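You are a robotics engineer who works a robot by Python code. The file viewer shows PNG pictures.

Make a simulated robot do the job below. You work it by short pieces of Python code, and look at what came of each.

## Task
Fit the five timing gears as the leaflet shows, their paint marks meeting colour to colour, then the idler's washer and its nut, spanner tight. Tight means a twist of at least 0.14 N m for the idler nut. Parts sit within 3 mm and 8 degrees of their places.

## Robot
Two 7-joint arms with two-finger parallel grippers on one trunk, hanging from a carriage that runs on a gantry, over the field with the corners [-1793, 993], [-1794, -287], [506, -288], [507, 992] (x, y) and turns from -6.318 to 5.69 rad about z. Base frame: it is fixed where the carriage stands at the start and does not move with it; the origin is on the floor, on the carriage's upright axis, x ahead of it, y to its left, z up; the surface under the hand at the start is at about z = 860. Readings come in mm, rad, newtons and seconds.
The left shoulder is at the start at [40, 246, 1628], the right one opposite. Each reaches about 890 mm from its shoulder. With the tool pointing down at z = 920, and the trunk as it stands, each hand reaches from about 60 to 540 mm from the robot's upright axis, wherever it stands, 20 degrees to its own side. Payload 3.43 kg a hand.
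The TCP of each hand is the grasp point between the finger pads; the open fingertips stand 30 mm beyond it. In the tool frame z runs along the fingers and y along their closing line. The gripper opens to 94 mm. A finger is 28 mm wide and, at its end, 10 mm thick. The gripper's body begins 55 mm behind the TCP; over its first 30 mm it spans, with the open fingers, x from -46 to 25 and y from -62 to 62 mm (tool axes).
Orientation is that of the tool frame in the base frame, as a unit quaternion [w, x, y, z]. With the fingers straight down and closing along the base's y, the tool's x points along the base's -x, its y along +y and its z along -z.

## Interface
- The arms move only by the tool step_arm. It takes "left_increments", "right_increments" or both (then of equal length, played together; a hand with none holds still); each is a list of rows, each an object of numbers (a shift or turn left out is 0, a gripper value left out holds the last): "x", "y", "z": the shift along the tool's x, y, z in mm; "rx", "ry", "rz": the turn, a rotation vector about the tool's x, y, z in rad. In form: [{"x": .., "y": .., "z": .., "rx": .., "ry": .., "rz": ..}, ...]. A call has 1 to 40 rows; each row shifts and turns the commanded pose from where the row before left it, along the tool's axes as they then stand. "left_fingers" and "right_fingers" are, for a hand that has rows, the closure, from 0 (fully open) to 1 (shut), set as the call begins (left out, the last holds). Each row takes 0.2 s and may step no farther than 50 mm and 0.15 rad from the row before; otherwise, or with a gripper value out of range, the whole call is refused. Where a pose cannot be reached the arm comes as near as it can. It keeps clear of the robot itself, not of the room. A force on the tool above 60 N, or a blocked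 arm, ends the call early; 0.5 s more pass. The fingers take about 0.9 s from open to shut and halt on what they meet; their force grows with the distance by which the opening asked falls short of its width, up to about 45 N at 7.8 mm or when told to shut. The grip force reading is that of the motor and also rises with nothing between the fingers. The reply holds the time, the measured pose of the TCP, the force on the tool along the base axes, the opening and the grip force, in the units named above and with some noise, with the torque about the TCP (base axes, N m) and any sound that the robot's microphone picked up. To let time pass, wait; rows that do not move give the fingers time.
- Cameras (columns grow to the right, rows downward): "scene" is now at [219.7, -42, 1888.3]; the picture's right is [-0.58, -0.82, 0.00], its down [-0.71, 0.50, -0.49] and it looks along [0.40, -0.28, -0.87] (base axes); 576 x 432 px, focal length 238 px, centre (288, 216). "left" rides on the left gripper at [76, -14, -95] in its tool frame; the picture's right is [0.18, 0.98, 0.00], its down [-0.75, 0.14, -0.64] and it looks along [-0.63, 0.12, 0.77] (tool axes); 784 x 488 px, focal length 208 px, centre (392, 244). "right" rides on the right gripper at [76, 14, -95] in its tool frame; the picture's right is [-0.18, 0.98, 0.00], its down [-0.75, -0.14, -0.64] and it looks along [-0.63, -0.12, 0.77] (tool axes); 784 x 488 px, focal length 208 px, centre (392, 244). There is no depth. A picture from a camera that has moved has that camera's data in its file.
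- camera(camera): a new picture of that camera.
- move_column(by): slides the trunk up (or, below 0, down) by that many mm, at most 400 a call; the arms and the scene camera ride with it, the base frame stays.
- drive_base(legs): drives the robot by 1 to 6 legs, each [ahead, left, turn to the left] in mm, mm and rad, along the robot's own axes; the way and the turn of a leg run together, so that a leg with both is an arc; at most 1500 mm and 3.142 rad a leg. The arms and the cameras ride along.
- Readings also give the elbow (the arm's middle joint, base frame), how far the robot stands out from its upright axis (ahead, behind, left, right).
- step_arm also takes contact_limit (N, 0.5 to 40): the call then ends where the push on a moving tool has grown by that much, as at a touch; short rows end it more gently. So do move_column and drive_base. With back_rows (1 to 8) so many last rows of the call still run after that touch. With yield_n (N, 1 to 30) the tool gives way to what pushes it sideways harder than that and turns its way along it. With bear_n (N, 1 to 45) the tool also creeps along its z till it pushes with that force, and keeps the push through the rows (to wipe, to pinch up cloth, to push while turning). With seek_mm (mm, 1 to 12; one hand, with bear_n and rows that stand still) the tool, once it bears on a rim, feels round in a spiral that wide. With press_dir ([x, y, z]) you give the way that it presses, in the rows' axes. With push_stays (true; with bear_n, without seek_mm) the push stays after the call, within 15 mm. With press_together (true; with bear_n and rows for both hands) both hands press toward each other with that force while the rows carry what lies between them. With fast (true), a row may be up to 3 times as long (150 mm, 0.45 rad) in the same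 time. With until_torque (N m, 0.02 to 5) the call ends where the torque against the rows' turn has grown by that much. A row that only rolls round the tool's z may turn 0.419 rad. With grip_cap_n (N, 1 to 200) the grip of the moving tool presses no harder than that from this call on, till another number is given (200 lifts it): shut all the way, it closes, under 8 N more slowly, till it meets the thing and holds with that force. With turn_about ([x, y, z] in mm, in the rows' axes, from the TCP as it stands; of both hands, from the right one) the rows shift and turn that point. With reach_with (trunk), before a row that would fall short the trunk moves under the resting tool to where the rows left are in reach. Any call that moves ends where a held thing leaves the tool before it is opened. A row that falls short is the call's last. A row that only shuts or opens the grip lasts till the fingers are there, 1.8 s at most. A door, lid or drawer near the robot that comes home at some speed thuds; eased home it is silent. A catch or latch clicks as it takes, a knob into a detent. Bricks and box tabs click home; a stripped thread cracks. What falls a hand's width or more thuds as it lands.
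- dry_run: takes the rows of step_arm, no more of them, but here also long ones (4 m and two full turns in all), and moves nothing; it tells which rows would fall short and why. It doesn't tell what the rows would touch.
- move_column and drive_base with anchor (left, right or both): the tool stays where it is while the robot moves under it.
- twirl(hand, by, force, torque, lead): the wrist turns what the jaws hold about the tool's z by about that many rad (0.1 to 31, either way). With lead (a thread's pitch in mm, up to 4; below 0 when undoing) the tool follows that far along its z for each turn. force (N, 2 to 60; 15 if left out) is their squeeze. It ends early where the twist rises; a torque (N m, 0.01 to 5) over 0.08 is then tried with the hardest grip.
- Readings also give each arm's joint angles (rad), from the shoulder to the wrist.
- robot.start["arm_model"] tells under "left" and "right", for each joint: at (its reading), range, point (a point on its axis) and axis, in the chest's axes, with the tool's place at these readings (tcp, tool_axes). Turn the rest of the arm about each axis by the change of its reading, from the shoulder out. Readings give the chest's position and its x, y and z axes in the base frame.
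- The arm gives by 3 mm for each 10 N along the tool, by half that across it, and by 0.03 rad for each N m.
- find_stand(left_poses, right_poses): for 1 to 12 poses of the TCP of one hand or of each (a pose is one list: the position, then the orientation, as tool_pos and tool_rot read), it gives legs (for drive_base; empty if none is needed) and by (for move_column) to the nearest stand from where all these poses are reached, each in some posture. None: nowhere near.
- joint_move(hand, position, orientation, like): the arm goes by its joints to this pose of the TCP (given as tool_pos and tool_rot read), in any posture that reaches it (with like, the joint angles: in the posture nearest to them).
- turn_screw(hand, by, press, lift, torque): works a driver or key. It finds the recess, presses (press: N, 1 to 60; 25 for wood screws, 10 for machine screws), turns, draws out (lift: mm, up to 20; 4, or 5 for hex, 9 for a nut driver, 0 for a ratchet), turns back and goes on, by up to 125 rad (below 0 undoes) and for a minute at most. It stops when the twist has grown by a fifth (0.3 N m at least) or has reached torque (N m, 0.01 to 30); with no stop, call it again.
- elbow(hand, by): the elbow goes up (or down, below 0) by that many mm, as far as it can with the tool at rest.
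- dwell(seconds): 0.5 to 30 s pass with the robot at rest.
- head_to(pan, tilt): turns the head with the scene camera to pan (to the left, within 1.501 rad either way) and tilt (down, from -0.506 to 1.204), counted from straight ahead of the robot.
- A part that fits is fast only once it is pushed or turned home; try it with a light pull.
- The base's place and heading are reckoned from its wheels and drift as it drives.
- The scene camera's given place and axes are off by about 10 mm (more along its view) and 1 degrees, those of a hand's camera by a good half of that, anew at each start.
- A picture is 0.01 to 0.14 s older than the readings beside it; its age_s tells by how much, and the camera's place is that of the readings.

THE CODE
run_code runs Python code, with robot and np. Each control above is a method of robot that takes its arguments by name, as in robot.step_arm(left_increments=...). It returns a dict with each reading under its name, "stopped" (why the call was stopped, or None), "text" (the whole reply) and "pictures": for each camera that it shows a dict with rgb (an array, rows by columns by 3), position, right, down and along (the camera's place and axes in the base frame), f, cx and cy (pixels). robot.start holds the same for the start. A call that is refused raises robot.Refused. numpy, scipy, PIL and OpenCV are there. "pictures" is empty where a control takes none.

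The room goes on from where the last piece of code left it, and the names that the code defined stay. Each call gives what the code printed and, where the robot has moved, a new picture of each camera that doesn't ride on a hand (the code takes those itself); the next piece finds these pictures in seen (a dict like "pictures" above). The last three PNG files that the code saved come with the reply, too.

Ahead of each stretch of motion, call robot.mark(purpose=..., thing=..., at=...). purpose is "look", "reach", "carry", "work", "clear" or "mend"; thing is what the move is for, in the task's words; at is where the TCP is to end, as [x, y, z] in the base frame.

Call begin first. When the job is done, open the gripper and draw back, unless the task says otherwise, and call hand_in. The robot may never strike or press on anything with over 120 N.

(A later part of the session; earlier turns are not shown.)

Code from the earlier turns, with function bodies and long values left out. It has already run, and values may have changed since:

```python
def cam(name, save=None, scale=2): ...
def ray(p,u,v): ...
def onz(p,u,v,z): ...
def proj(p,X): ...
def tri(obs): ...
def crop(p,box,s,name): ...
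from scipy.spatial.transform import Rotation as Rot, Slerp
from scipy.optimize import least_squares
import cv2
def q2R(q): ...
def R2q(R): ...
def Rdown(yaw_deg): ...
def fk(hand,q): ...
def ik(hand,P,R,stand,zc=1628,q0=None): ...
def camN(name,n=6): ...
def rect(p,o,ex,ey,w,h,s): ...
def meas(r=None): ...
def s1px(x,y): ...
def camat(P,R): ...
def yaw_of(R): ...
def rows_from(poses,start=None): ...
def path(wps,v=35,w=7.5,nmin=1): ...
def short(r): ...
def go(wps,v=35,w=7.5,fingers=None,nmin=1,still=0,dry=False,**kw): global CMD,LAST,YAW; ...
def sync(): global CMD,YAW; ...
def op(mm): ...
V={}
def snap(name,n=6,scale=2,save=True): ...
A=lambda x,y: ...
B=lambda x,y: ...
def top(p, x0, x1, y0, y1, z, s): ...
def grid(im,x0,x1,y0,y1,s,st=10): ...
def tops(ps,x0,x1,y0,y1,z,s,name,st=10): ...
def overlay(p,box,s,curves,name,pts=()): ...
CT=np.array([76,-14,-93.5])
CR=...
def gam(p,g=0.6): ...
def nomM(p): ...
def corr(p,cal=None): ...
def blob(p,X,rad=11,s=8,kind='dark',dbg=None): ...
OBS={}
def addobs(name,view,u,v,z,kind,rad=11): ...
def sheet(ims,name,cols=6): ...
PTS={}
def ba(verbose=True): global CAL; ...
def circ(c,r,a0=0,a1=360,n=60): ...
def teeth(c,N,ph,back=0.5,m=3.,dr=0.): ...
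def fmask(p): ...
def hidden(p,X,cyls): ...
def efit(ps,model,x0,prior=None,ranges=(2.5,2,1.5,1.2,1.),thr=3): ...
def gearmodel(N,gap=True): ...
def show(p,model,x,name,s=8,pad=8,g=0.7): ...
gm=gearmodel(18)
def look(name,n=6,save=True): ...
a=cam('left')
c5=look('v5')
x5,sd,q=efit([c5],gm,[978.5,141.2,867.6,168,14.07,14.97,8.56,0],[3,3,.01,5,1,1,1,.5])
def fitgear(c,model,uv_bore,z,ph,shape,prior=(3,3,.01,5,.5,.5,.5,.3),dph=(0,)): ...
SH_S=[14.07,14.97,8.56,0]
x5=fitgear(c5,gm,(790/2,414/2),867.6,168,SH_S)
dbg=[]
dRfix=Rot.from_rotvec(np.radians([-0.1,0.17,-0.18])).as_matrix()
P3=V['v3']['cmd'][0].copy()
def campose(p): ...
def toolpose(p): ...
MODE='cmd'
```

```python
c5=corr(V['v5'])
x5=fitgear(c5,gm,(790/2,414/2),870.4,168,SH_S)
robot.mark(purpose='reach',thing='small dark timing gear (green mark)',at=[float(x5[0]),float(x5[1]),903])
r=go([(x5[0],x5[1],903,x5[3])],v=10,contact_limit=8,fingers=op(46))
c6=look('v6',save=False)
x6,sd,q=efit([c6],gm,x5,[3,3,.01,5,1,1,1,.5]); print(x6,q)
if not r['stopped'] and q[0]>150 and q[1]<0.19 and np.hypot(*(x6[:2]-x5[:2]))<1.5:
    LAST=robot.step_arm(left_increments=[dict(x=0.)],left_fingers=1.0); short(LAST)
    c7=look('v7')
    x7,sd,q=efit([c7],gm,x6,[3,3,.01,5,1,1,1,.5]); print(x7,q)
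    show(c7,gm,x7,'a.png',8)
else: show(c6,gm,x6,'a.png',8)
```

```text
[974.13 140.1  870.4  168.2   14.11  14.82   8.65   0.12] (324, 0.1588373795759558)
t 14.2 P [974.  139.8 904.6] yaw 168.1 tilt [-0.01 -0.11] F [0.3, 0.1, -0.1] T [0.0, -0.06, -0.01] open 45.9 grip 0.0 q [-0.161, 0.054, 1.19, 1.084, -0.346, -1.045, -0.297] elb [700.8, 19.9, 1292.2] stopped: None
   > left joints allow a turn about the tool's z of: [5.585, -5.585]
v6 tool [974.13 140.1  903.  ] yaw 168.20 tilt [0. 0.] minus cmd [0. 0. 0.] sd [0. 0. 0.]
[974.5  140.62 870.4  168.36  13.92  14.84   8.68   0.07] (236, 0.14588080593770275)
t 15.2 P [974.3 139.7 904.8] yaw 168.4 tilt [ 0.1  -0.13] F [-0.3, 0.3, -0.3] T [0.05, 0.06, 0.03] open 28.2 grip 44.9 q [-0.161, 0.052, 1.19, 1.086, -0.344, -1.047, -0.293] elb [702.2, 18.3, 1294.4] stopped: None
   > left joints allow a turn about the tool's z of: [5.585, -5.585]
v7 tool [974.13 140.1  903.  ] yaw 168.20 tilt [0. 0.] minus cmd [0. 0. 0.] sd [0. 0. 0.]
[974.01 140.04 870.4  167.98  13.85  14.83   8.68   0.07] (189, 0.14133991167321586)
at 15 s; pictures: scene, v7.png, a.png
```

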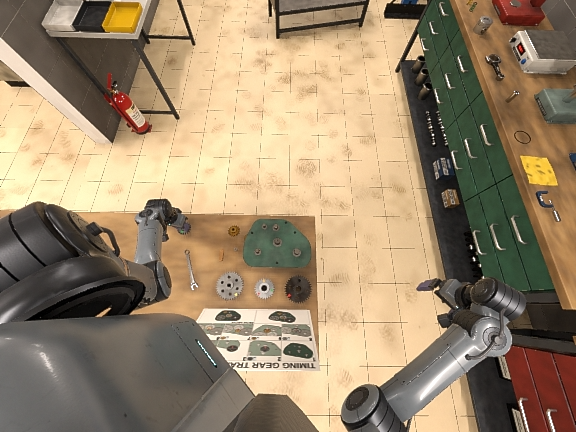

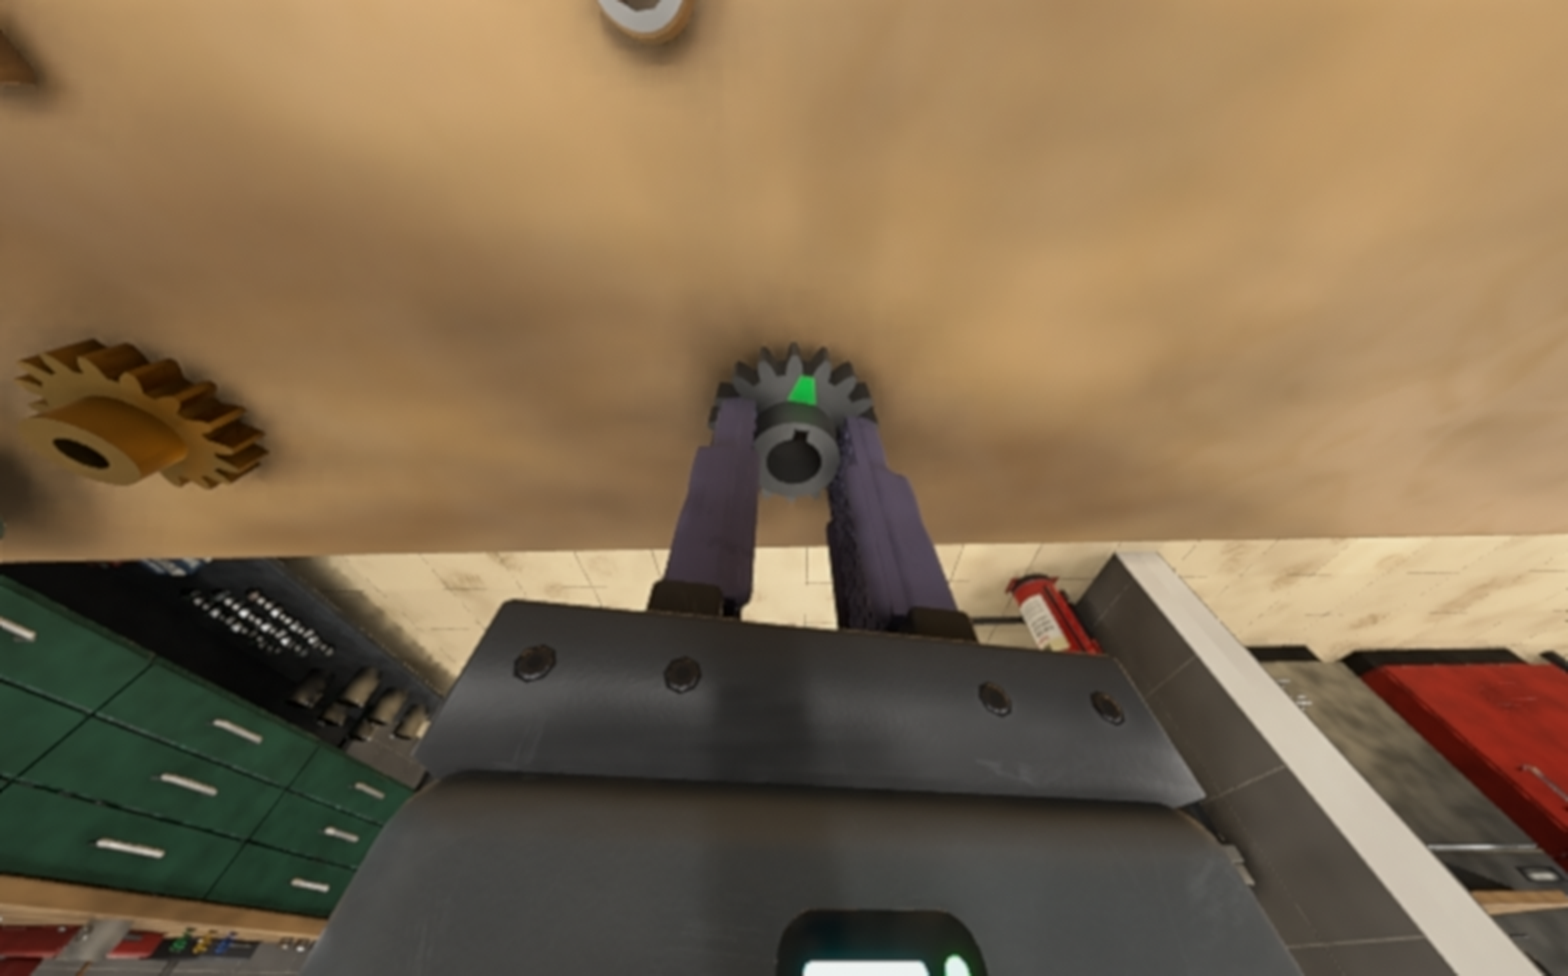

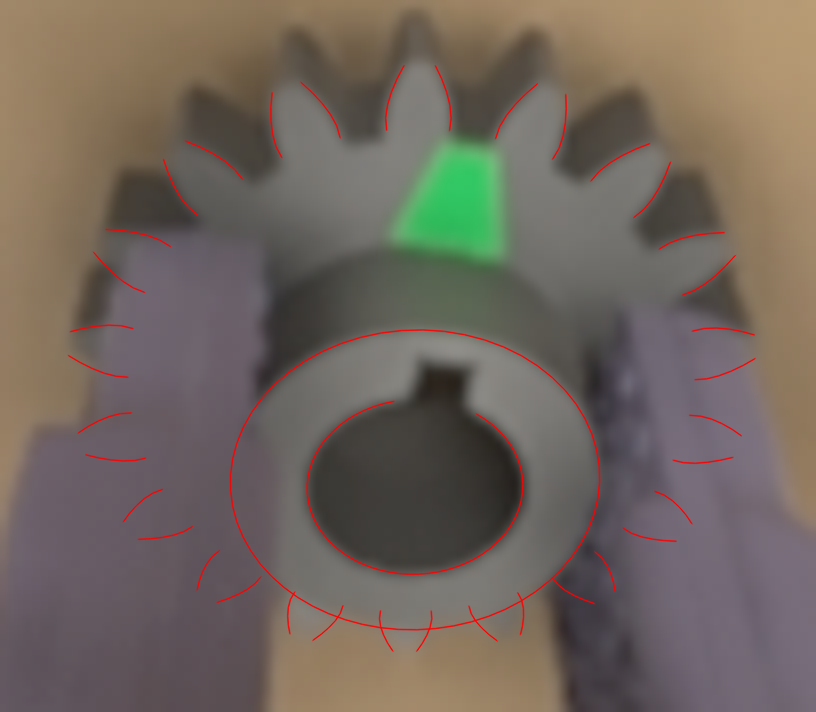

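```python
def shaftmodel(x,p):
    X,Y,zc,rc,zt,rs,rt=x
    d=np.array([X,Y])-p['position'][:2]; D=np.linalg.norm(d); a=np.degrees(np.arctan2(d[1],d[0]))
    b=90+np.degrees(np.arcsin(min(rs/D,1)))
    cs=[circ([X,Y,zc],rc,n=70),circ([X,Y,zt],rt,n=40)]
    for sg in (-1,1):
        t=np.radians(a+sg*b); zs=np.linspace(zc+2,zt-4,14)
        cs.append(np.stack([X+rs*np.cos(t)+0*zs,Y+rs*np.sin(t)+0*zs,zs],1))
    return cs,[(X,Y,zc,zt,rs-0.3)]+EXTRA
EXTRA=[]
c1,c2,c3=[corr(V[k]) for k in ('v1','v2','v3')]
A=lambda x,y:(c1,150+x/5,y/5); B=lambda x,y:(c2,100+x/4,y/4)
T={}
for n,o in dict(s1=[A(690,58),B(255,553)],s3t=[A(488,826),B(170,974)],s2=[(c1,303/2,326/2),(c2,120/2,458/2)],s4=[A(890,1060),B(527,1075),(c3,83/2,587/2)],s5=[A(1097,940),(c3,194/2,583/2)],s3=[A(545,785),B(237,930)],s3col=[A(632,722),B(347,847)],s5col=[A(1109,868),(c3,256/2,535/2)]).items():
    T[n]=tri(o)[0]; print(n,tri(o))
SH={}; ims=[]
for n,ps,rc,rs in (('s1',[c1,c2],16,9),('s2',[c1,c2],19.5,12.5),('s3',[c1,c2],20,12.5),('s4',[c1,c2,c3],15,8),('s5',[c1,c3],12,5)):
    x,sd,q=efit(ps,shaftmodel,[T[n][0],T[n][1],888,rc,T[n][2],rs,rs-1.3],[3,3,4,2,4,1.5,1.5],ranges=(3,2.5,2,1.5,1.2,1)); SH[n]=x; print(n,x,q)
    for p in ps: ims.append(cv2.resize(show(p,shaftmodel,x,None,8),(380,330)))
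sheet(ims,'a.png',4)
```

```text
s1 (array([ 865.92, -196.9 ,  915.48]), [array([-0.3, -0.4]), array([0.3, 0.2])])
s3t (array([ 909.12, -279.84,  937.18]), [array([-0.5, -0.4]), array([0.6, 0.3])])
s2 (array([ 864.45, -360.71,  917.78]), [array([-0.4, -0.2]), array([0.4, 0.1])])
s4 (array([ 974.82, -269.36,  917.17]), [array([-2.2, -1.9]), array([2.3, 1.1]), array([-0.4,  0.7])])
s5 (array([ 979.14, -220.54,  915.72]), [array([-0.1, -0.1]), array([0.1, 0.1])])
s3 (array([ 909.16, -277.25,  922.76]), [array([-0.2, -0.1]), array([0.2, 0.1])])
s3col (array([ 908.02, -277.35,  888.33]), [array([-0.3, -0.3]), array([0.3, 0.2])])
s5col (array([ 977.27, -218.68,  888.11]), [array([0.2, 0.2]), array([-0.2, -0.2])])
s1 [ 866.35 -195.54  888.62   15.02  915.8     7.82    8.14] (180, 0.25590382234953335)
s2 [ 865.54 -360.92  888.5    18.06  918.2    10.74   10.05] (215, 0.2671830349781077)
s3 [ 909.47 -278.25  888.17   19.72  919.71   11.89   12.21] (215, 0.25612391506761306)
s4 [ 975.6  -270.86  886.69   15.84  916.39    8.31    8.31] (219, 0.247944786098065)
s5 [ 978.34 -219.55  886.77   11.69  916.85    5.68    4.27] (214, 0.2376377979028437)
at 15 s; pictures: a.png
```

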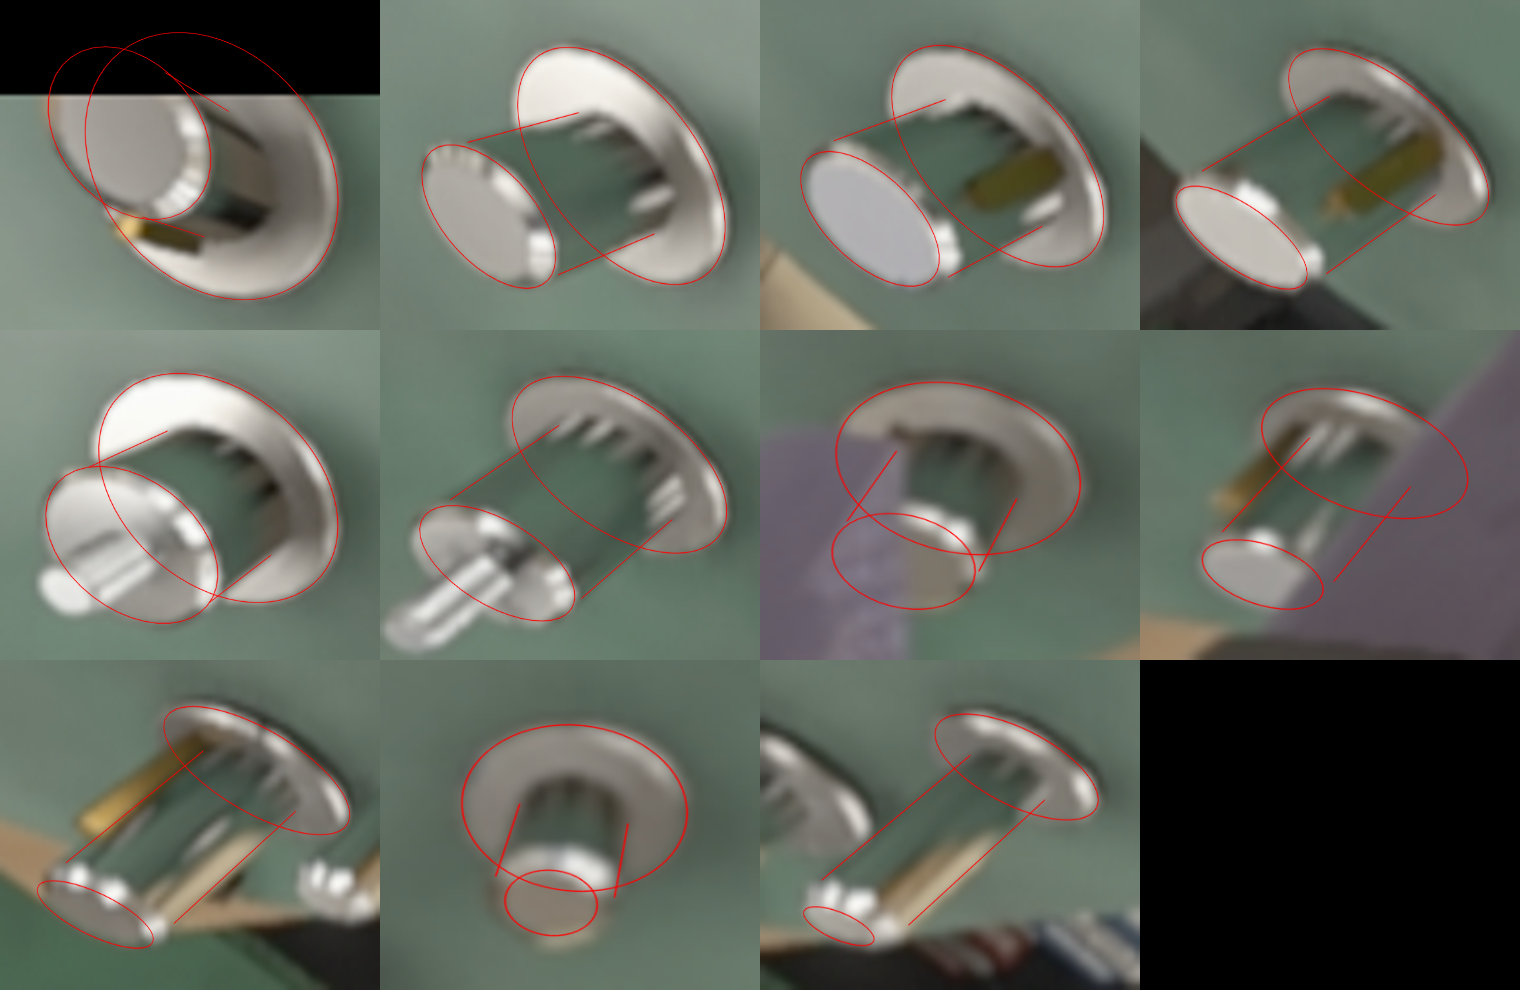

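```python
robot.mark(purpose='carry',thing='small dark timing gear (green mark)',at=[975.6,-270.9,931])
go([(974.2,134,935,169),(975,60,978,174),(976,-214,976,186.4)])
c8=look('v8')
def held(c,model,zrel,ph0,shape,off=(0,0),prior=(3,3,.01,5,.3,.3,.3,.3)):
    X=c['TP']+c['TR']@[off[0],off[1],zrel]
    x,sd,q=efit([c],model,[X[0],X[1],X[2],yaw_of(c['TR'])+ph0,*shape],prior)
    print('held at',c['TR'].T@(x[:3]-c['TP']),'phase',round((x[3]-yaw_of(c['TR'])+180)%360-180,2),x[4:],q); return x
SH_S=[13.9,14.84,8.68,0.07]
xh=held(c8,gm,32.6,0,SH_S)
ims=[cv2.resize(show(c8,gm,xh,None,8),(500,450))]
for n in ('s4','s3'):
    x,sd,q=efit([c8],shaftmodel,SH[n],[3,3,.3,1,1,1,1],ranges=(3,2.5,2,1.5,1.2,1)); print(n,x,q); ims.append(cv2.resize(show(c8,shaftmodel,x,None,10),(500,450)))
sheet(ims,'a.png',3)
tops([c8,c8,c8],950,1000,-295,-245,[888,908,917],10,'b.png')
```

```text
t 18.0 P [ 977.  -214.4  977.2] yaw -173.5 tilt [0.11 0.12] F [-0.2, 0.1, -2.3] T [-0.03, -0.01, 0.01] open 28.2 grip 45.0 q [-0.096, -0.108, 0.271, 1.438, 0.314, -1.304, 0.323] elb [676.6, -62.1, 1289.6] stopped: None
   > left joints allow a turn about the tool's z of: [6.283, -0.698]
v8 tool [ 976. -214.  976.] yaw -173.60 tilt [0. 0.] minus cmd [0. 0. 0.] sd [0. 0. 0.]
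held at [ 0.22  0.13 32.6 ] phase 0.19 [13.85 14.66  8.65  0.15] (173, 0.1866490255069162)
s4 [ 975.17 -270.44  886.78   15.91  915.22    8.78    9.28] (118, 0.2031187663176449)
s3 [ 909.35 -277.81  888.33   19.57  917.53   12.48   12.44] (116, 0.25157547459594476)
at 18 s; pictures: scene, v8.png, a.png, b.png
```

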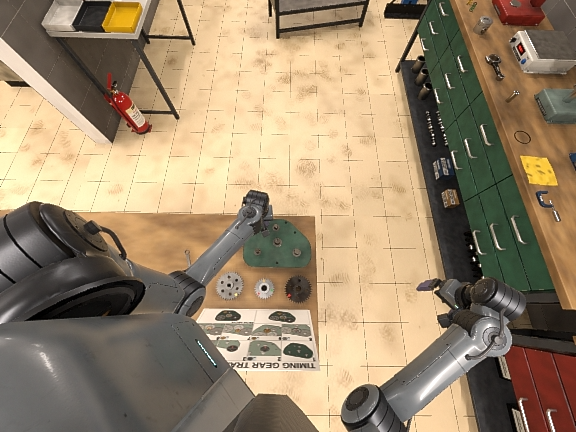

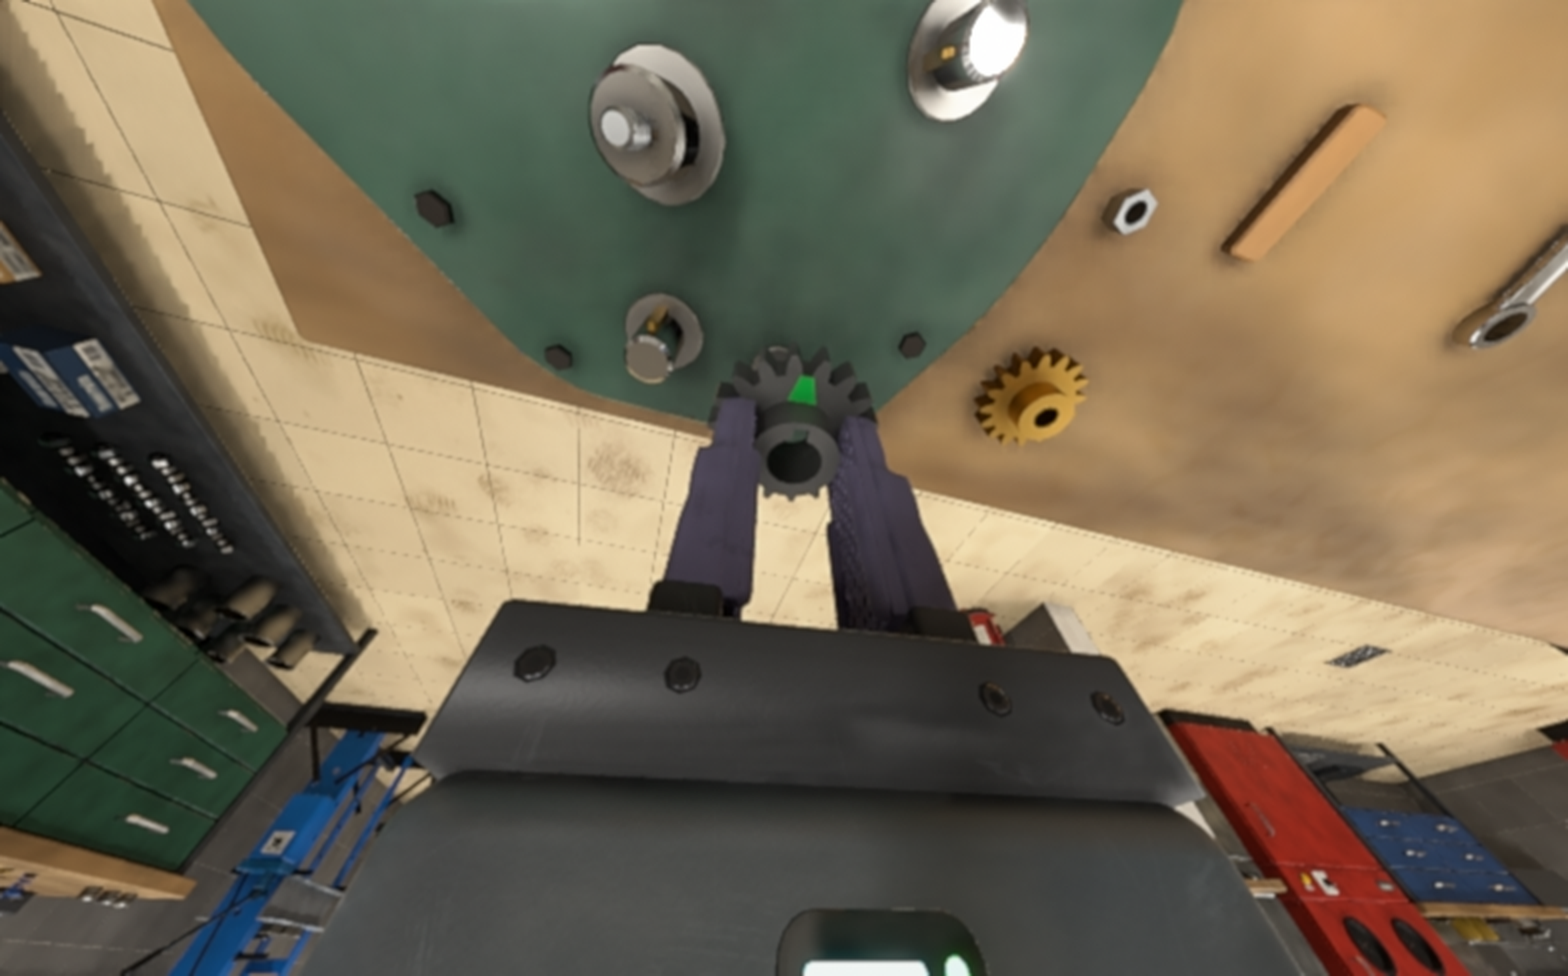

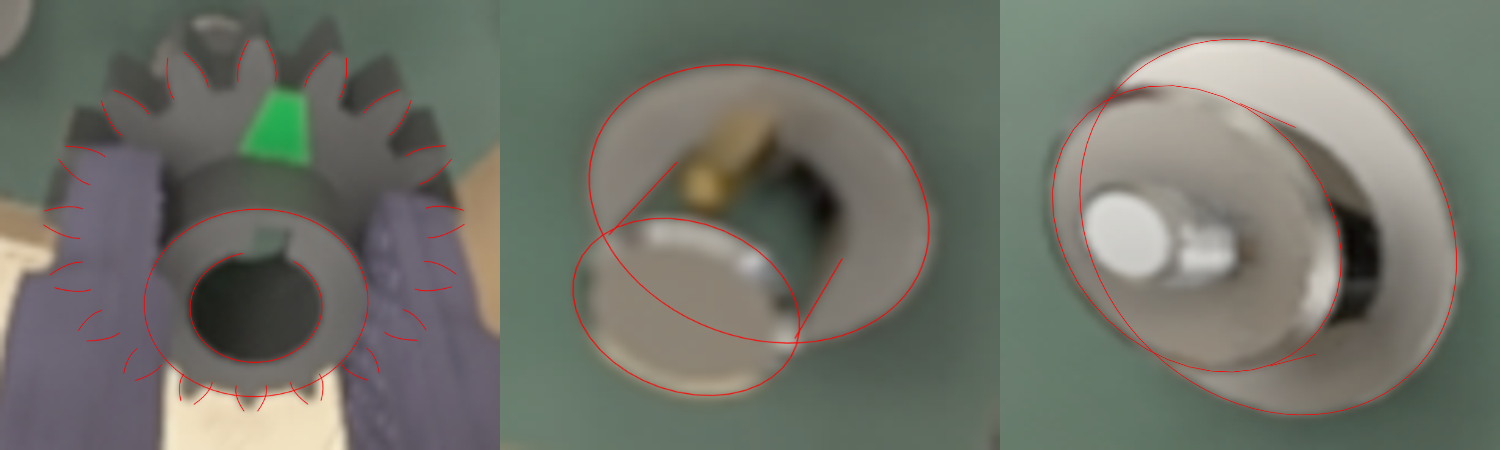

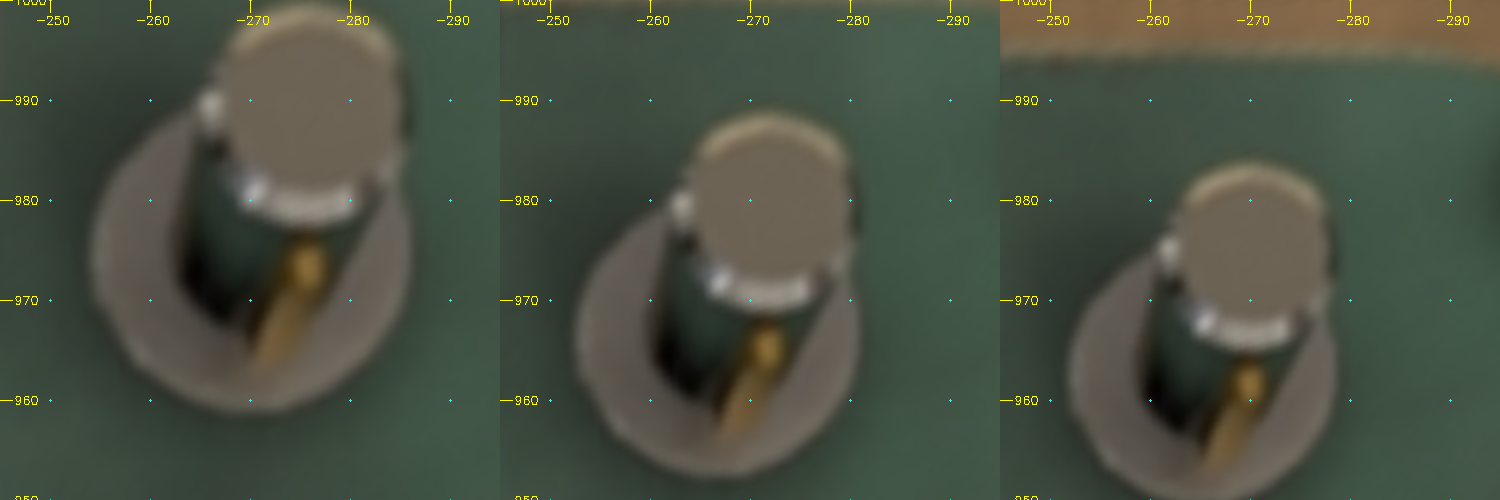

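```python
dbg=[]
def auto(view,names):
    c=corr(V[view]); mk=fmask(c)
    for n in names:
        X=PTS[n]; uv=proj(c,X)
        if (X-c['position'])@c['along']<20 or not(14<uv[0]<770 and 14<uv[1]<470) or mk[int(uv[1])-6:int(uv[1])+7,int(uv[0])-6:int(uv[0])+7].any(): continue
        kind='green' if n[0]=='b' and n!='brass' else 'dark'; rad=7 if n=='nut' else 11
        u2=blob(c,X,rad,kind=kind); u2=blob(c,onz(c,*u2,X[2]),rad,kind=kind,dbg=dbg)
        print(view,n,'shift',onz(c,*u2,X[2])[:2]-X[:2])
        if np.linalg.norm(u2-uv)<4: OBS[n][view]=u2
auto('v8',['b2','b3','brass','nut'])
addobs('b4','v8',558/2,357/2,892,'green',9); addobs('b4','v0',937/2,96/2,892,'green',9)
sheet(dbg,'a.png')
s=ba()
c8=corr(V['v8']); c1,c2,c3=[corr(V[k]) for k in ('v1','v2','v3')]
xh=held(c8,gm,32.6,0,SH_S)
for n,ps in (('s1',[c1,c2,c8]),('s2',[c1,c2]),('s3',[c1,c2,c8]),('s4',[c1,c2,c3,c8]),('s5',[c1,c3])):
    x,sd,q=efit(ps,shaftmodel,SH[n],[3,3,4,2,4,1.5,1.5]); SH[n]=x; print(n,x,q)
x,sd,q=efit([c8],shaftmodel,SH['s4'],[3,3,.3,1,1,1,1]); print(x,q)
```

```text
v8 b2 shift [-0.03 -0.24]
v8 b3 shift [-0.41 -0.38]
v8 brass shift [-0.16 -1.58]
v8 nut shift [ 0.37 -1.68]
dT [ 0.41 -3.63  4.92] [0.64 0.36 1.18] dR deg [-0.24  0.53  0.33] [0.07 0.12 0.05] df -0.01 extra [ 13.35  29.86   0.26  24.38 -63.44  38.2   20.91] rms 0.58
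b1 [ 821.59 -278.87  886.74] {'v1': [-0.1, -0.1], 'v2': [0.1, 0.1]}
b2 [ 950.51 -166.71  885.95] {'v1': [0.3, -0.1], 'v3': [-0.1, -0.0], 'v8': [-0.2, -0.0]}
b3 [ 954.36 -352.73  887.42] {'v1': [-0.1, -0.3], 'v2': [0.1, -0.0], 'v0': [-0.1, -0.1], 'v8': [-0.1, 0.3]}
brass [965.21 -83.31 883.11] {'v1': [-0.2, 0.5], 'v2': [0.0, -0.4], 'v3': [0.2, -0.1], 'v5': [-0.1, -0.0], 'v8': [0.3, 0.3]}
nut [881.61 -98.67 867.74] {'v2': [0.2, 0.5], 'v3': [-0.0, -0.2], 'v8': [0.1, -0.1]}
b4 [ 999.56 -313.17  886.6 ] {'v8': [0.0, 0.1], 'v0': [-0.2, -0.1]}
held at [ 0.15  0.15 32.6 ] phase 0.18 [13.69 14.54  8.58  0.24] (174, 0.19696169123006727)
s1 [ 867.21 -195.51  887.91   14.86  914.52    8.01    7.84] (246, 0.2683947609890085)
s2 [ 866.25 -361.39  887.12   18.07  916.83   10.75   10.03] (217, 0.2621370981900404)
s3 [ 910.02 -277.27  888.04   19.54  919.69   12.25   12.26] (289, 0.2575968995944639)
s4 [ 975.94 -270.17  885.81   15.79  915.02    8.56    8.91] (336, 0.26511006007336757)
s5 [ 979.07 -219.95  885.38   11.74  915.6     5.54    4.29] (204, 0.2234664658112427)
[ 975.79 -270.11  885.87   15.9   914.27    8.76    9.26] (118, 0.20100875506095892)
at 18 s; pictures: a.png
```

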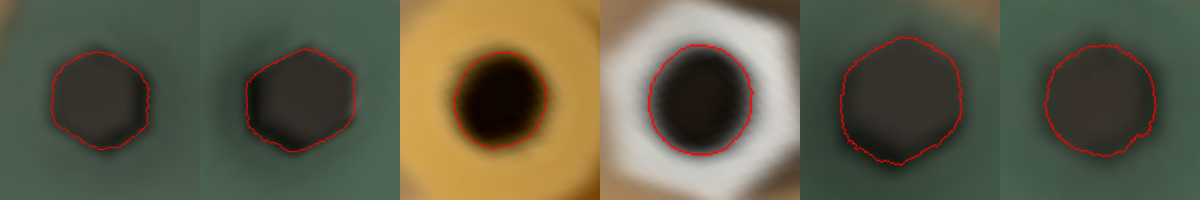

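```python
def gearmodel2(N,gap=True,key=True):
    def mod(x,p):
        X,Y,Z,ph,hh,rh,rb,back,dr=x
        cs=teeth([X,Y,Z],N,ph+(180/N if gap else 0),back,dr=dr)+[circ([X,Y,Z+hh],rh),circ([X,Y,Z+hh],rb,ph+22*key,ph+360-22*key)]
        return cs,[(X,Y,Z,Z+hh,rh+1)]+EXTRA
    return mod
gb=gearmodel2(16,False,False)
X=PTS['brass']; res=[]
for ph in np.arange(0,22.5,4):
    x,sd,q=efit([c1,c2],gb,[X[0],X[1],X[2]-14,ph,14,13.5,5.6,0,0],[3,3,3,8,2,1,1,.5,.5],ranges=(2,1.5,1)); res.append((q[0]/q[1],x))
xb=max(res,key=lambda t:t[0])[1]
xb,sd,q=efit([c1,c2,c3,c8],gb,xb,[3,3,3,8,2,1,1,.5,.5]); print(xb,sd,q)
sheet([cv2.resize(show(c,gb,xb,None,8),(450,450)) for c in (c1,c2,c3,c8)],'a.png',4)
gs=gearmodel2(18)
for k,x0 in (('v2',[941,46,163]),('v3',[960.5,105,168.2]),('v5',[975,140,168.2]),('v6',[975,140.4,168.2]),('v7',[975,140,168.2])):
    c=corr(V[k])
    if k=='v2': x0[:2]=onz(c,1062/2,92/2,xb[2]+14)[:2]
    x,sd,q=efit([c],gs,[x0[0],x0[1],xb[2],x0[2],14,14.9,8.7,0,0],[3,3,.01,8,2,1,1,.5,.5]); print(k,x,q,c['TR'].T@(x[:3]-c['TP']))
```

```text
[965.09 -83.43 869.02  23.83  14.09  13.     5.3   -0.43  -0.99] [0.02 0.02 0.03 0.04 0.05 0.02 0.02 0.03 0.08] (1092, 0.2269122819841045)
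v2 [941.57  47.35 869.02 162.73  14.26  14.92   8.81  -0.19  -0.61] (291, 0.18623095343967672) [105.49  71.99 115.39]
v3 [960.42 104.87 869.02 168.04  14.15  14.92   8.53  -0.33  -0.84] (235, 0.13490027226991239) [-1.59 59.31 72.23]
v5 [975.01 140.14 869.02 168.16  14.17  14.84   8.67  -0.24  -0.92] (317, 0.13652704383277647) [ 3.04 -1.53 55.98]
v6 [975.42 140.64 869.02 168.36  13.98  14.87   8.7   -0.22  -0.77] (232, 0.12775519398455332) [-1.16  0.8  33.98]
v7 [974.89 140.06 869.02 167.93  13.96  14.86   8.69  -0.17  -0.62] (178, 0.12113506691166336) [-0.76  0.11 33.98]
at 18 s; pictures: a.png
```

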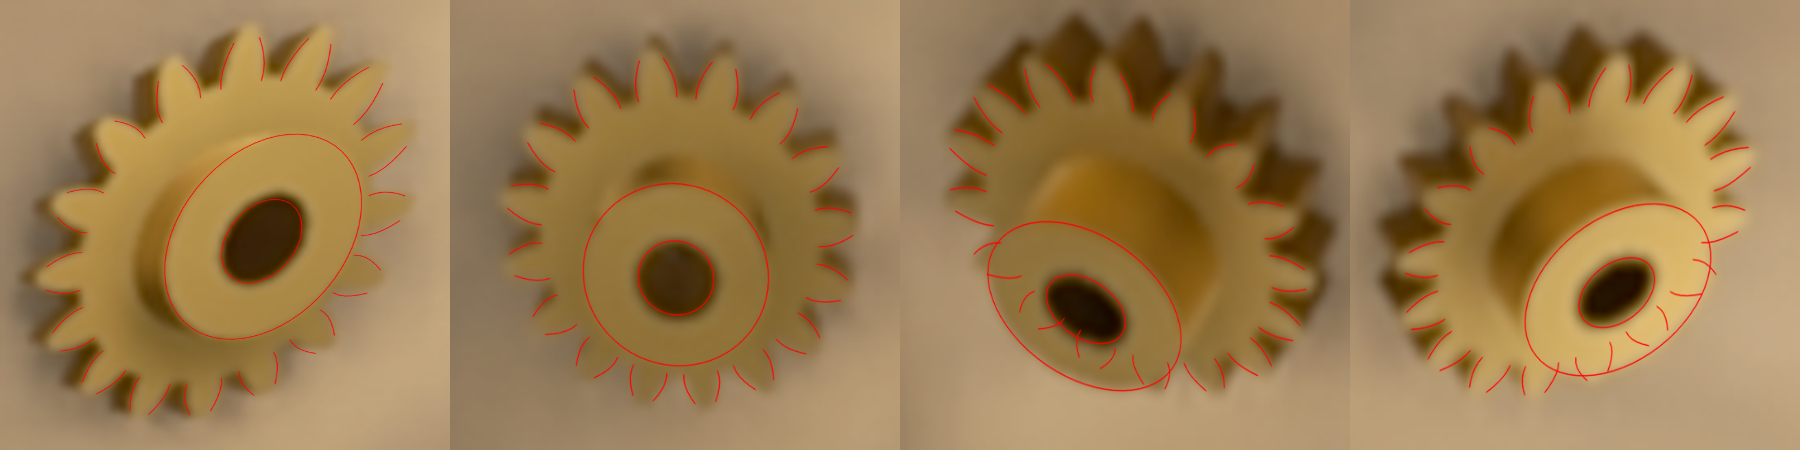

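```python
def tcp_for(XY,off,yaw):
    return np.asarray(XY[:2],float)-(Rdown(yaw)@[off[0],off[1],0])[:2]
yw=186.2
t=tcp_for([975.85,-270.13],[-0.75,0.13],yw); print(t)
robot.mark(purpose='carry',thing='small dark timing gear (green mark)',at=[float(t[0]),float(t[1]),931])
go([(t[0],t[1]+6,972,yw),(t[0],t[1],965,yw)],v=25)
r=go([(t[0],t[1],929.5,yw)],v=4,contact_limit=12,still=2)
c9=look('v9')
dbg=[]
def chk(view,names=('b1','b2','b3','b4')):
    c=corr(V[view]); mk=fmask(c); o={}
    for n in names:
        X=PTS[n]; uv=proj(c,X)
        if (X-c['position'])@c['along']<20 or not(14<uv[0]<770 and 14<uv[1]<470) or mk[int(uv[1])-6:int(uv[1])+7,int(uv[0])-6:int(uv[0])+7].any(): continue
        kind='green' if n[0]=='b' and n!='brass' else 'dark'; rad=7 if n=='nut' else 11
        u2=blob(c,X,rad,kind=kind); u2=blob(c,onz(c,*u2,X[2]),rad,kind=kind,dbg=dbg)
        print(view,n,'shift',onz(c,*u2,X[2])[:2]-X[:2]); o[n]=u2
    return o
chk('v9',('b1','b2','b3','b4','brass','nut'))
SH_S=[13.96,14.86,8.69,-0.2,-0.7]
xh=held(c9,gs,34,0,SH_S,(-0.75,0.1),prior=(3,3,.01,5,.3,.3,.3,.3,.3))
```

```text
[ 975.12 -270.34]
t 19.1 P [ 976.5 -270.3  967.2] yaw -173.5 tilt [0.11 0.12] F [-0.7, -0.4, -1.6] T [-0.01, -0.03, 0.01] open 28.2 grip 45.1 q [0.007, -0.108, 0.169, 1.292, 0.368, -1.26, 0.382] elb [697.3, -89.2, 1294.9] stopped: None
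   > left joints allow a turn about the tool's z of: [6.283, -0.524]
t 21.7 P [ 976.9 -270.4  934.2] yaw -173.6 tilt [0.11 0.12] F [1.0, 0.0, -2.9] T [0.01, -0.06, -0.01] open 28.2 grip 44.7 q [0.054, -0.117, 0.222, 1.147, 0.323, -1.155, 0.393] elb [710.6, -102.5, 1291.6] stopped: stopped in row 10 (left hand): the force on the tool changed by as much as was asked; the commanded pose now lies on the row's line, as far along as the tool got
   > left joints allow a turn about the tool's z of: [6.283, -0.524]
   > stopped in row 10 (left hand): the force on the tool changed by as much as was asked; the commanded pose now lies on the row's line, as far along as the tool got
v9 tool [ 976.9 -270.4  934.2] yaw -173.58 tilt [0.11 0.12] minus cmd [0. 0. 0.] sd [0. 0. 0.]
v9 b2 shift [2.25 1.04]
v9 b3 shift [ 2.17 -0.1 ]
v9 b4 shift [ 2.49 -0.01]
v9 brass shift [2.06 0.56]
v9 nut shift [1.98 0.56]
held at [-0.84  0.1  34.  ] phase -0.31 [15.82 15.93  7.69 -0.19 -0.6 ] (154, 0.23015275087313733)
at 22 s; pictures: scene, v9.png
```

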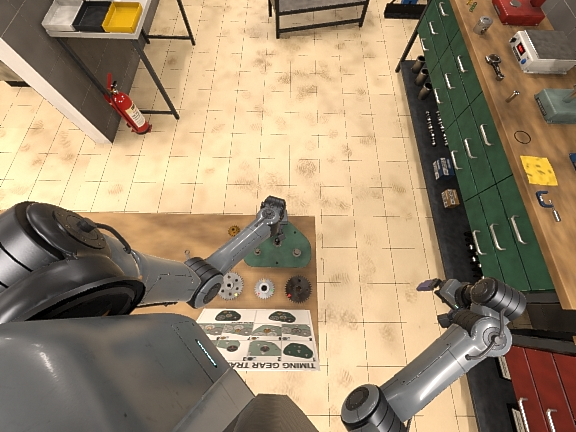

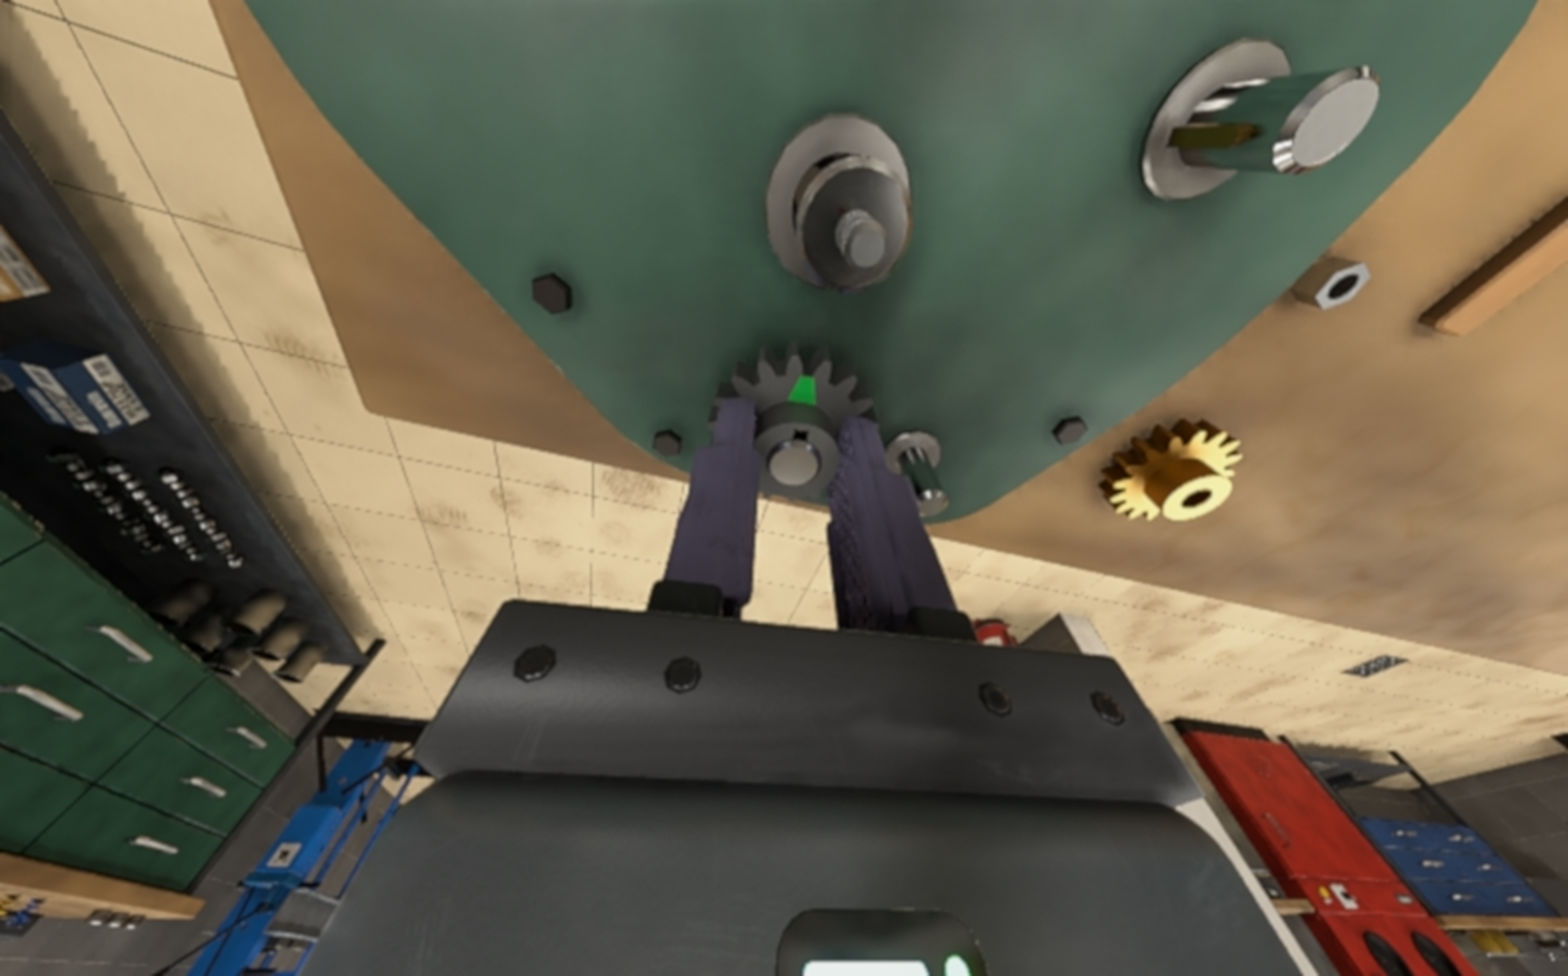

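```python
def locate(view,obs,free=(0,1,2),apply=False):
    "shift of the tool pose that best explains landmark pixels"
    p=V[view]; P,R=toolpose(p); free=list(free)
    def mk(d):
        dd=np.zeros(6); dd[free]=d
        return P+dd[:3],Rot.from_rotvec(np.radians(dd[3:])).as_matrix()@R
    def f(d):
        q=dict(p); q['pose']=mk(d); c=corr(q)
        return np.concatenate([proj(c,PTS[n])-uv for n,uv in obs.items()])
    s=least_squares(f,np.zeros(len(free)),loss='soft_l1',f_scale=0.3); print('shift',dict(zip(free,s.x.round(2))),'rms px',np.sqrt(np.mean(s.fun**2)).round(2))
    return mk(s.x)
CMD=[np.array([t[0],t[1],933.]),Rdown(yw)]; YAW=yw
V['v9']['cmd']=(CMD[0].copy(),CMD[1].copy())
o=chk('v9',('b1','b2','b3','b4','brass','nut'))
locate('v9',o,(0,1,2,5)); P,R=locate('v9',o,(2,)); CMD[0]=P; V['v9']['cmd']=(P.copy(),R.copy()); print(P)
ZB=1.2
def go(wps,v=35,w=7.5,fingers=None,nmin=1,still=0,dry=False,**kw):
    global CMD,YAW,LAST
    poses=path(wps,v,w,nmin); rows=rows_from(poses)+[dict(x=0.)]*still
    if dry: print(len(rows),robot.dry_run(left_increments=rows)['text']); return
    return run(poses,still,fingers,**kw)
import re
def run(poses,still=0,fingers=None,**kw):
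    global CMD,YAW,LAST
    rows=rows_from(poses)+[dict(x=0.)]*still
    if fingers is not None: kw['left_fingers']=float(fingers)
    r=robot.step_arm(left_increments=rows,**kw); LAST=r
    allp=[tuple(CMD)]+list(poses); end=len(poses); Pn,Rn=poses[-1]
    if r['stopped']:
        Pm,Rm=meas(r); Pm=Pm-[0.7,0,ZB]; m=re.search(r'row (\d+)',r['stopped']); end=min(int(m.group(1)),len(poses)) if m else len(poses)
        best=None
        for i in range(max(0,end-4),end):
            for a in np.linspace(0,1,21):
                Pi=allp[i][0]*(1-a)+allp[i+1][0]*a; Ri=allp[i][1]@Rot.from_rotvec(a*Rot.from_matrix(allp[i][1].T@allp[i+1][1]).as_rotvec()).as_matrix()
                e=np.sum((Pi-Pm)**2)+(200*Rot.from_matrix(Ri.T@Rm).magnitude())**2
                if best is None or e<best[0]: best=(e,Pi,Ri)
        Pn,Rn=best[1:]
    for _,Ri in allp[1:end]+[(Pn,Rn)]: YAW=YAW+((yaw_of(Ri)-YAW+180)%360-180)
    CMD=[Pn.copy(),Rn.copy()]
    short(r); print('   rows',len(rows),'CMD',CMD[0],round(YAW,2)); return r
robot.mark(purpose='work',thing='small dark timing gear (green mark)',at=[float(t[0]),float(t[1]),932])
z0=CMD[0][2]
r=go([(t[0],t[1],z0-4,yw)],v=2,still=3)
c10=look('v10',save=False); o=chk('v10',('b1','b2','b3','b4','brass','nut')); print(locate('v10',o,(0,1,2))[0])
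crop(gam(c10),(340,150,480,270),8,'a.png')
```

```text
v9 b2 shift [ 0.27 -0.23]
v9 b3 shift [-0.41  0.38]
v9 b4 shift [-0.39  0.01]
v9 brass shift [ 0.18 -1.86]
v9 nut shift [ 0.92 -0.93]
shift {0: np.float64(-0.25), 1: np.float64(0.04), 2: np.float64(0.89), 5: np.float64(0.19)} rms px 0.24
shift {2: np.float64(0.89)} rms px 0.7
[ 975.12 -270.34  933.89]
t 22.9 P [ 977.  -270.3  934.2] yaw -173.6 tilt [0. 0.] F [-3.0, 1.7, 9.4] T [-0.02, 0.02, -0.01] open 28.2 grip 44.8 q [0.056, -0.117, 0.225, 1.147, 0.319, -1.155, 0.391] elb [708.9, -100.7, 1293.3] stopped: None
   > left joints allow a turn about the tool's z of: [6.283, -0.524]
   rows 6 CMD [ 975.12 -270.34  929.89] 186.2
v10 tool [ 975.12 -270.34  929.89] yaw -173.80 tilt [0. 0.] minus cmd [0. 0. 0.] sd [0. 0. 0.]
v10 b2 shift [-0.84 -2.98]
v10 b3 shift [-1.69  1.76]
v10 b4 shift [-2.67  0.43]
v10 brass shift [-1.11 -5.96]
v10 nut shift [ 1.18 -4.56]
shift {0: np.float64(-0.49), 1: np.float64(-0.08), 2: np.float64(3.88)} rms px 0.46
[ 974.63 -270.42  933.77]
at 23 s; pictures: scene, a.png
```

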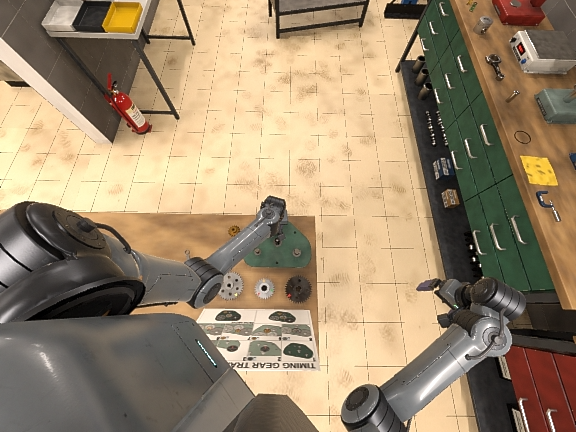

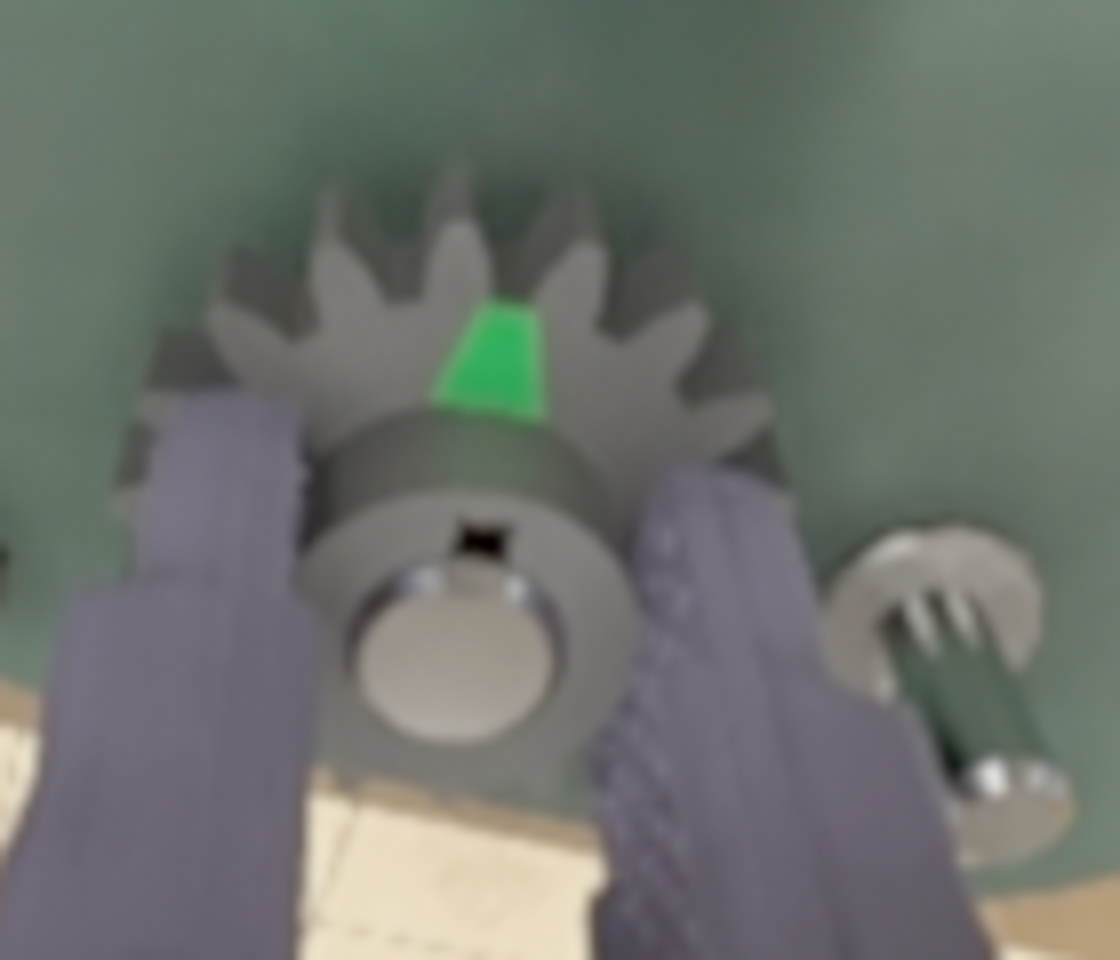

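```python
robot.mark(purpose='clear',thing='small dark timing gear (green mark)',at=[float(t[0]),float(t[1]),934])
r=go([(t[0],t[1],933.7,yw)],fingers=op(44),still=2)
assert r['left_opening']>38
print(onz(corr(V['v1']),42/2,35/2,869))
robot.mark(purpose='reach',thing='black timing gear (red mark)',at=[718,-366,903])
go([(972,-271.5,965,185),(925,-290,992,174),(760,-352,975,132),(720,-366,945,124.5)],fingers=op(60))
c11=look('v11'); o=chk('v11')
tops([c11,c11],650,790,-435,-295,[869,883],6,'a.png')
```

```text
t 23.6 P [ 976.9 -270.5  934.2] yaw -173.6 tilt [0. 0.] F [0.2, 0.7, 0.4] T [0.0, -0.01, -0.01] open 44.2 grip 0.1 q [0.054, -0.117, 0.225, 1.147, 0.321, -1.155, 0.391] elb [708.9, -100.7, 1293.3] stopped: None
   > left joints allow a turn about the tool's z of: [6.283, -0.524]
   rows 3 CMD [ 975.12 -270.34  933.7 ] 186.2
[ 751.3  -375.22  869.  ]
t 26.3 P [ 721.3 -368.1  945.4] yaw 124.8 tilt [ 0.05 -0.15] F [-0.9, -0.7, 0.5] T [0.03, 0.04, -0.02] open 60.0 grip 0.1 q [-0.14, -0.026, -0.625, 1.314, 0.297, -1.201, 0.171] elb [664.1, -47.0, 1289.9] stopped: None
   > left joints allow a turn about the tool's z of: [5.934, -0.698]
   rows 11 CMD [ 720. -366.  945.] 124.5
v11 tool [ 720. -366.  945.] yaw 124.50 tilt [0. 0.] minus cmd [0. 0. 0.] sd [0. 0. 0.]
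v11 b1 shift [1.01 0.13]
v11 b2 shift [ 0.93 -1.67]
v11 b3 shift [-4.31 -2.  ]
v11 b4 shift [-3.26 -2.73]
at 26 s; pictures: scene, v11.png, a.png
```

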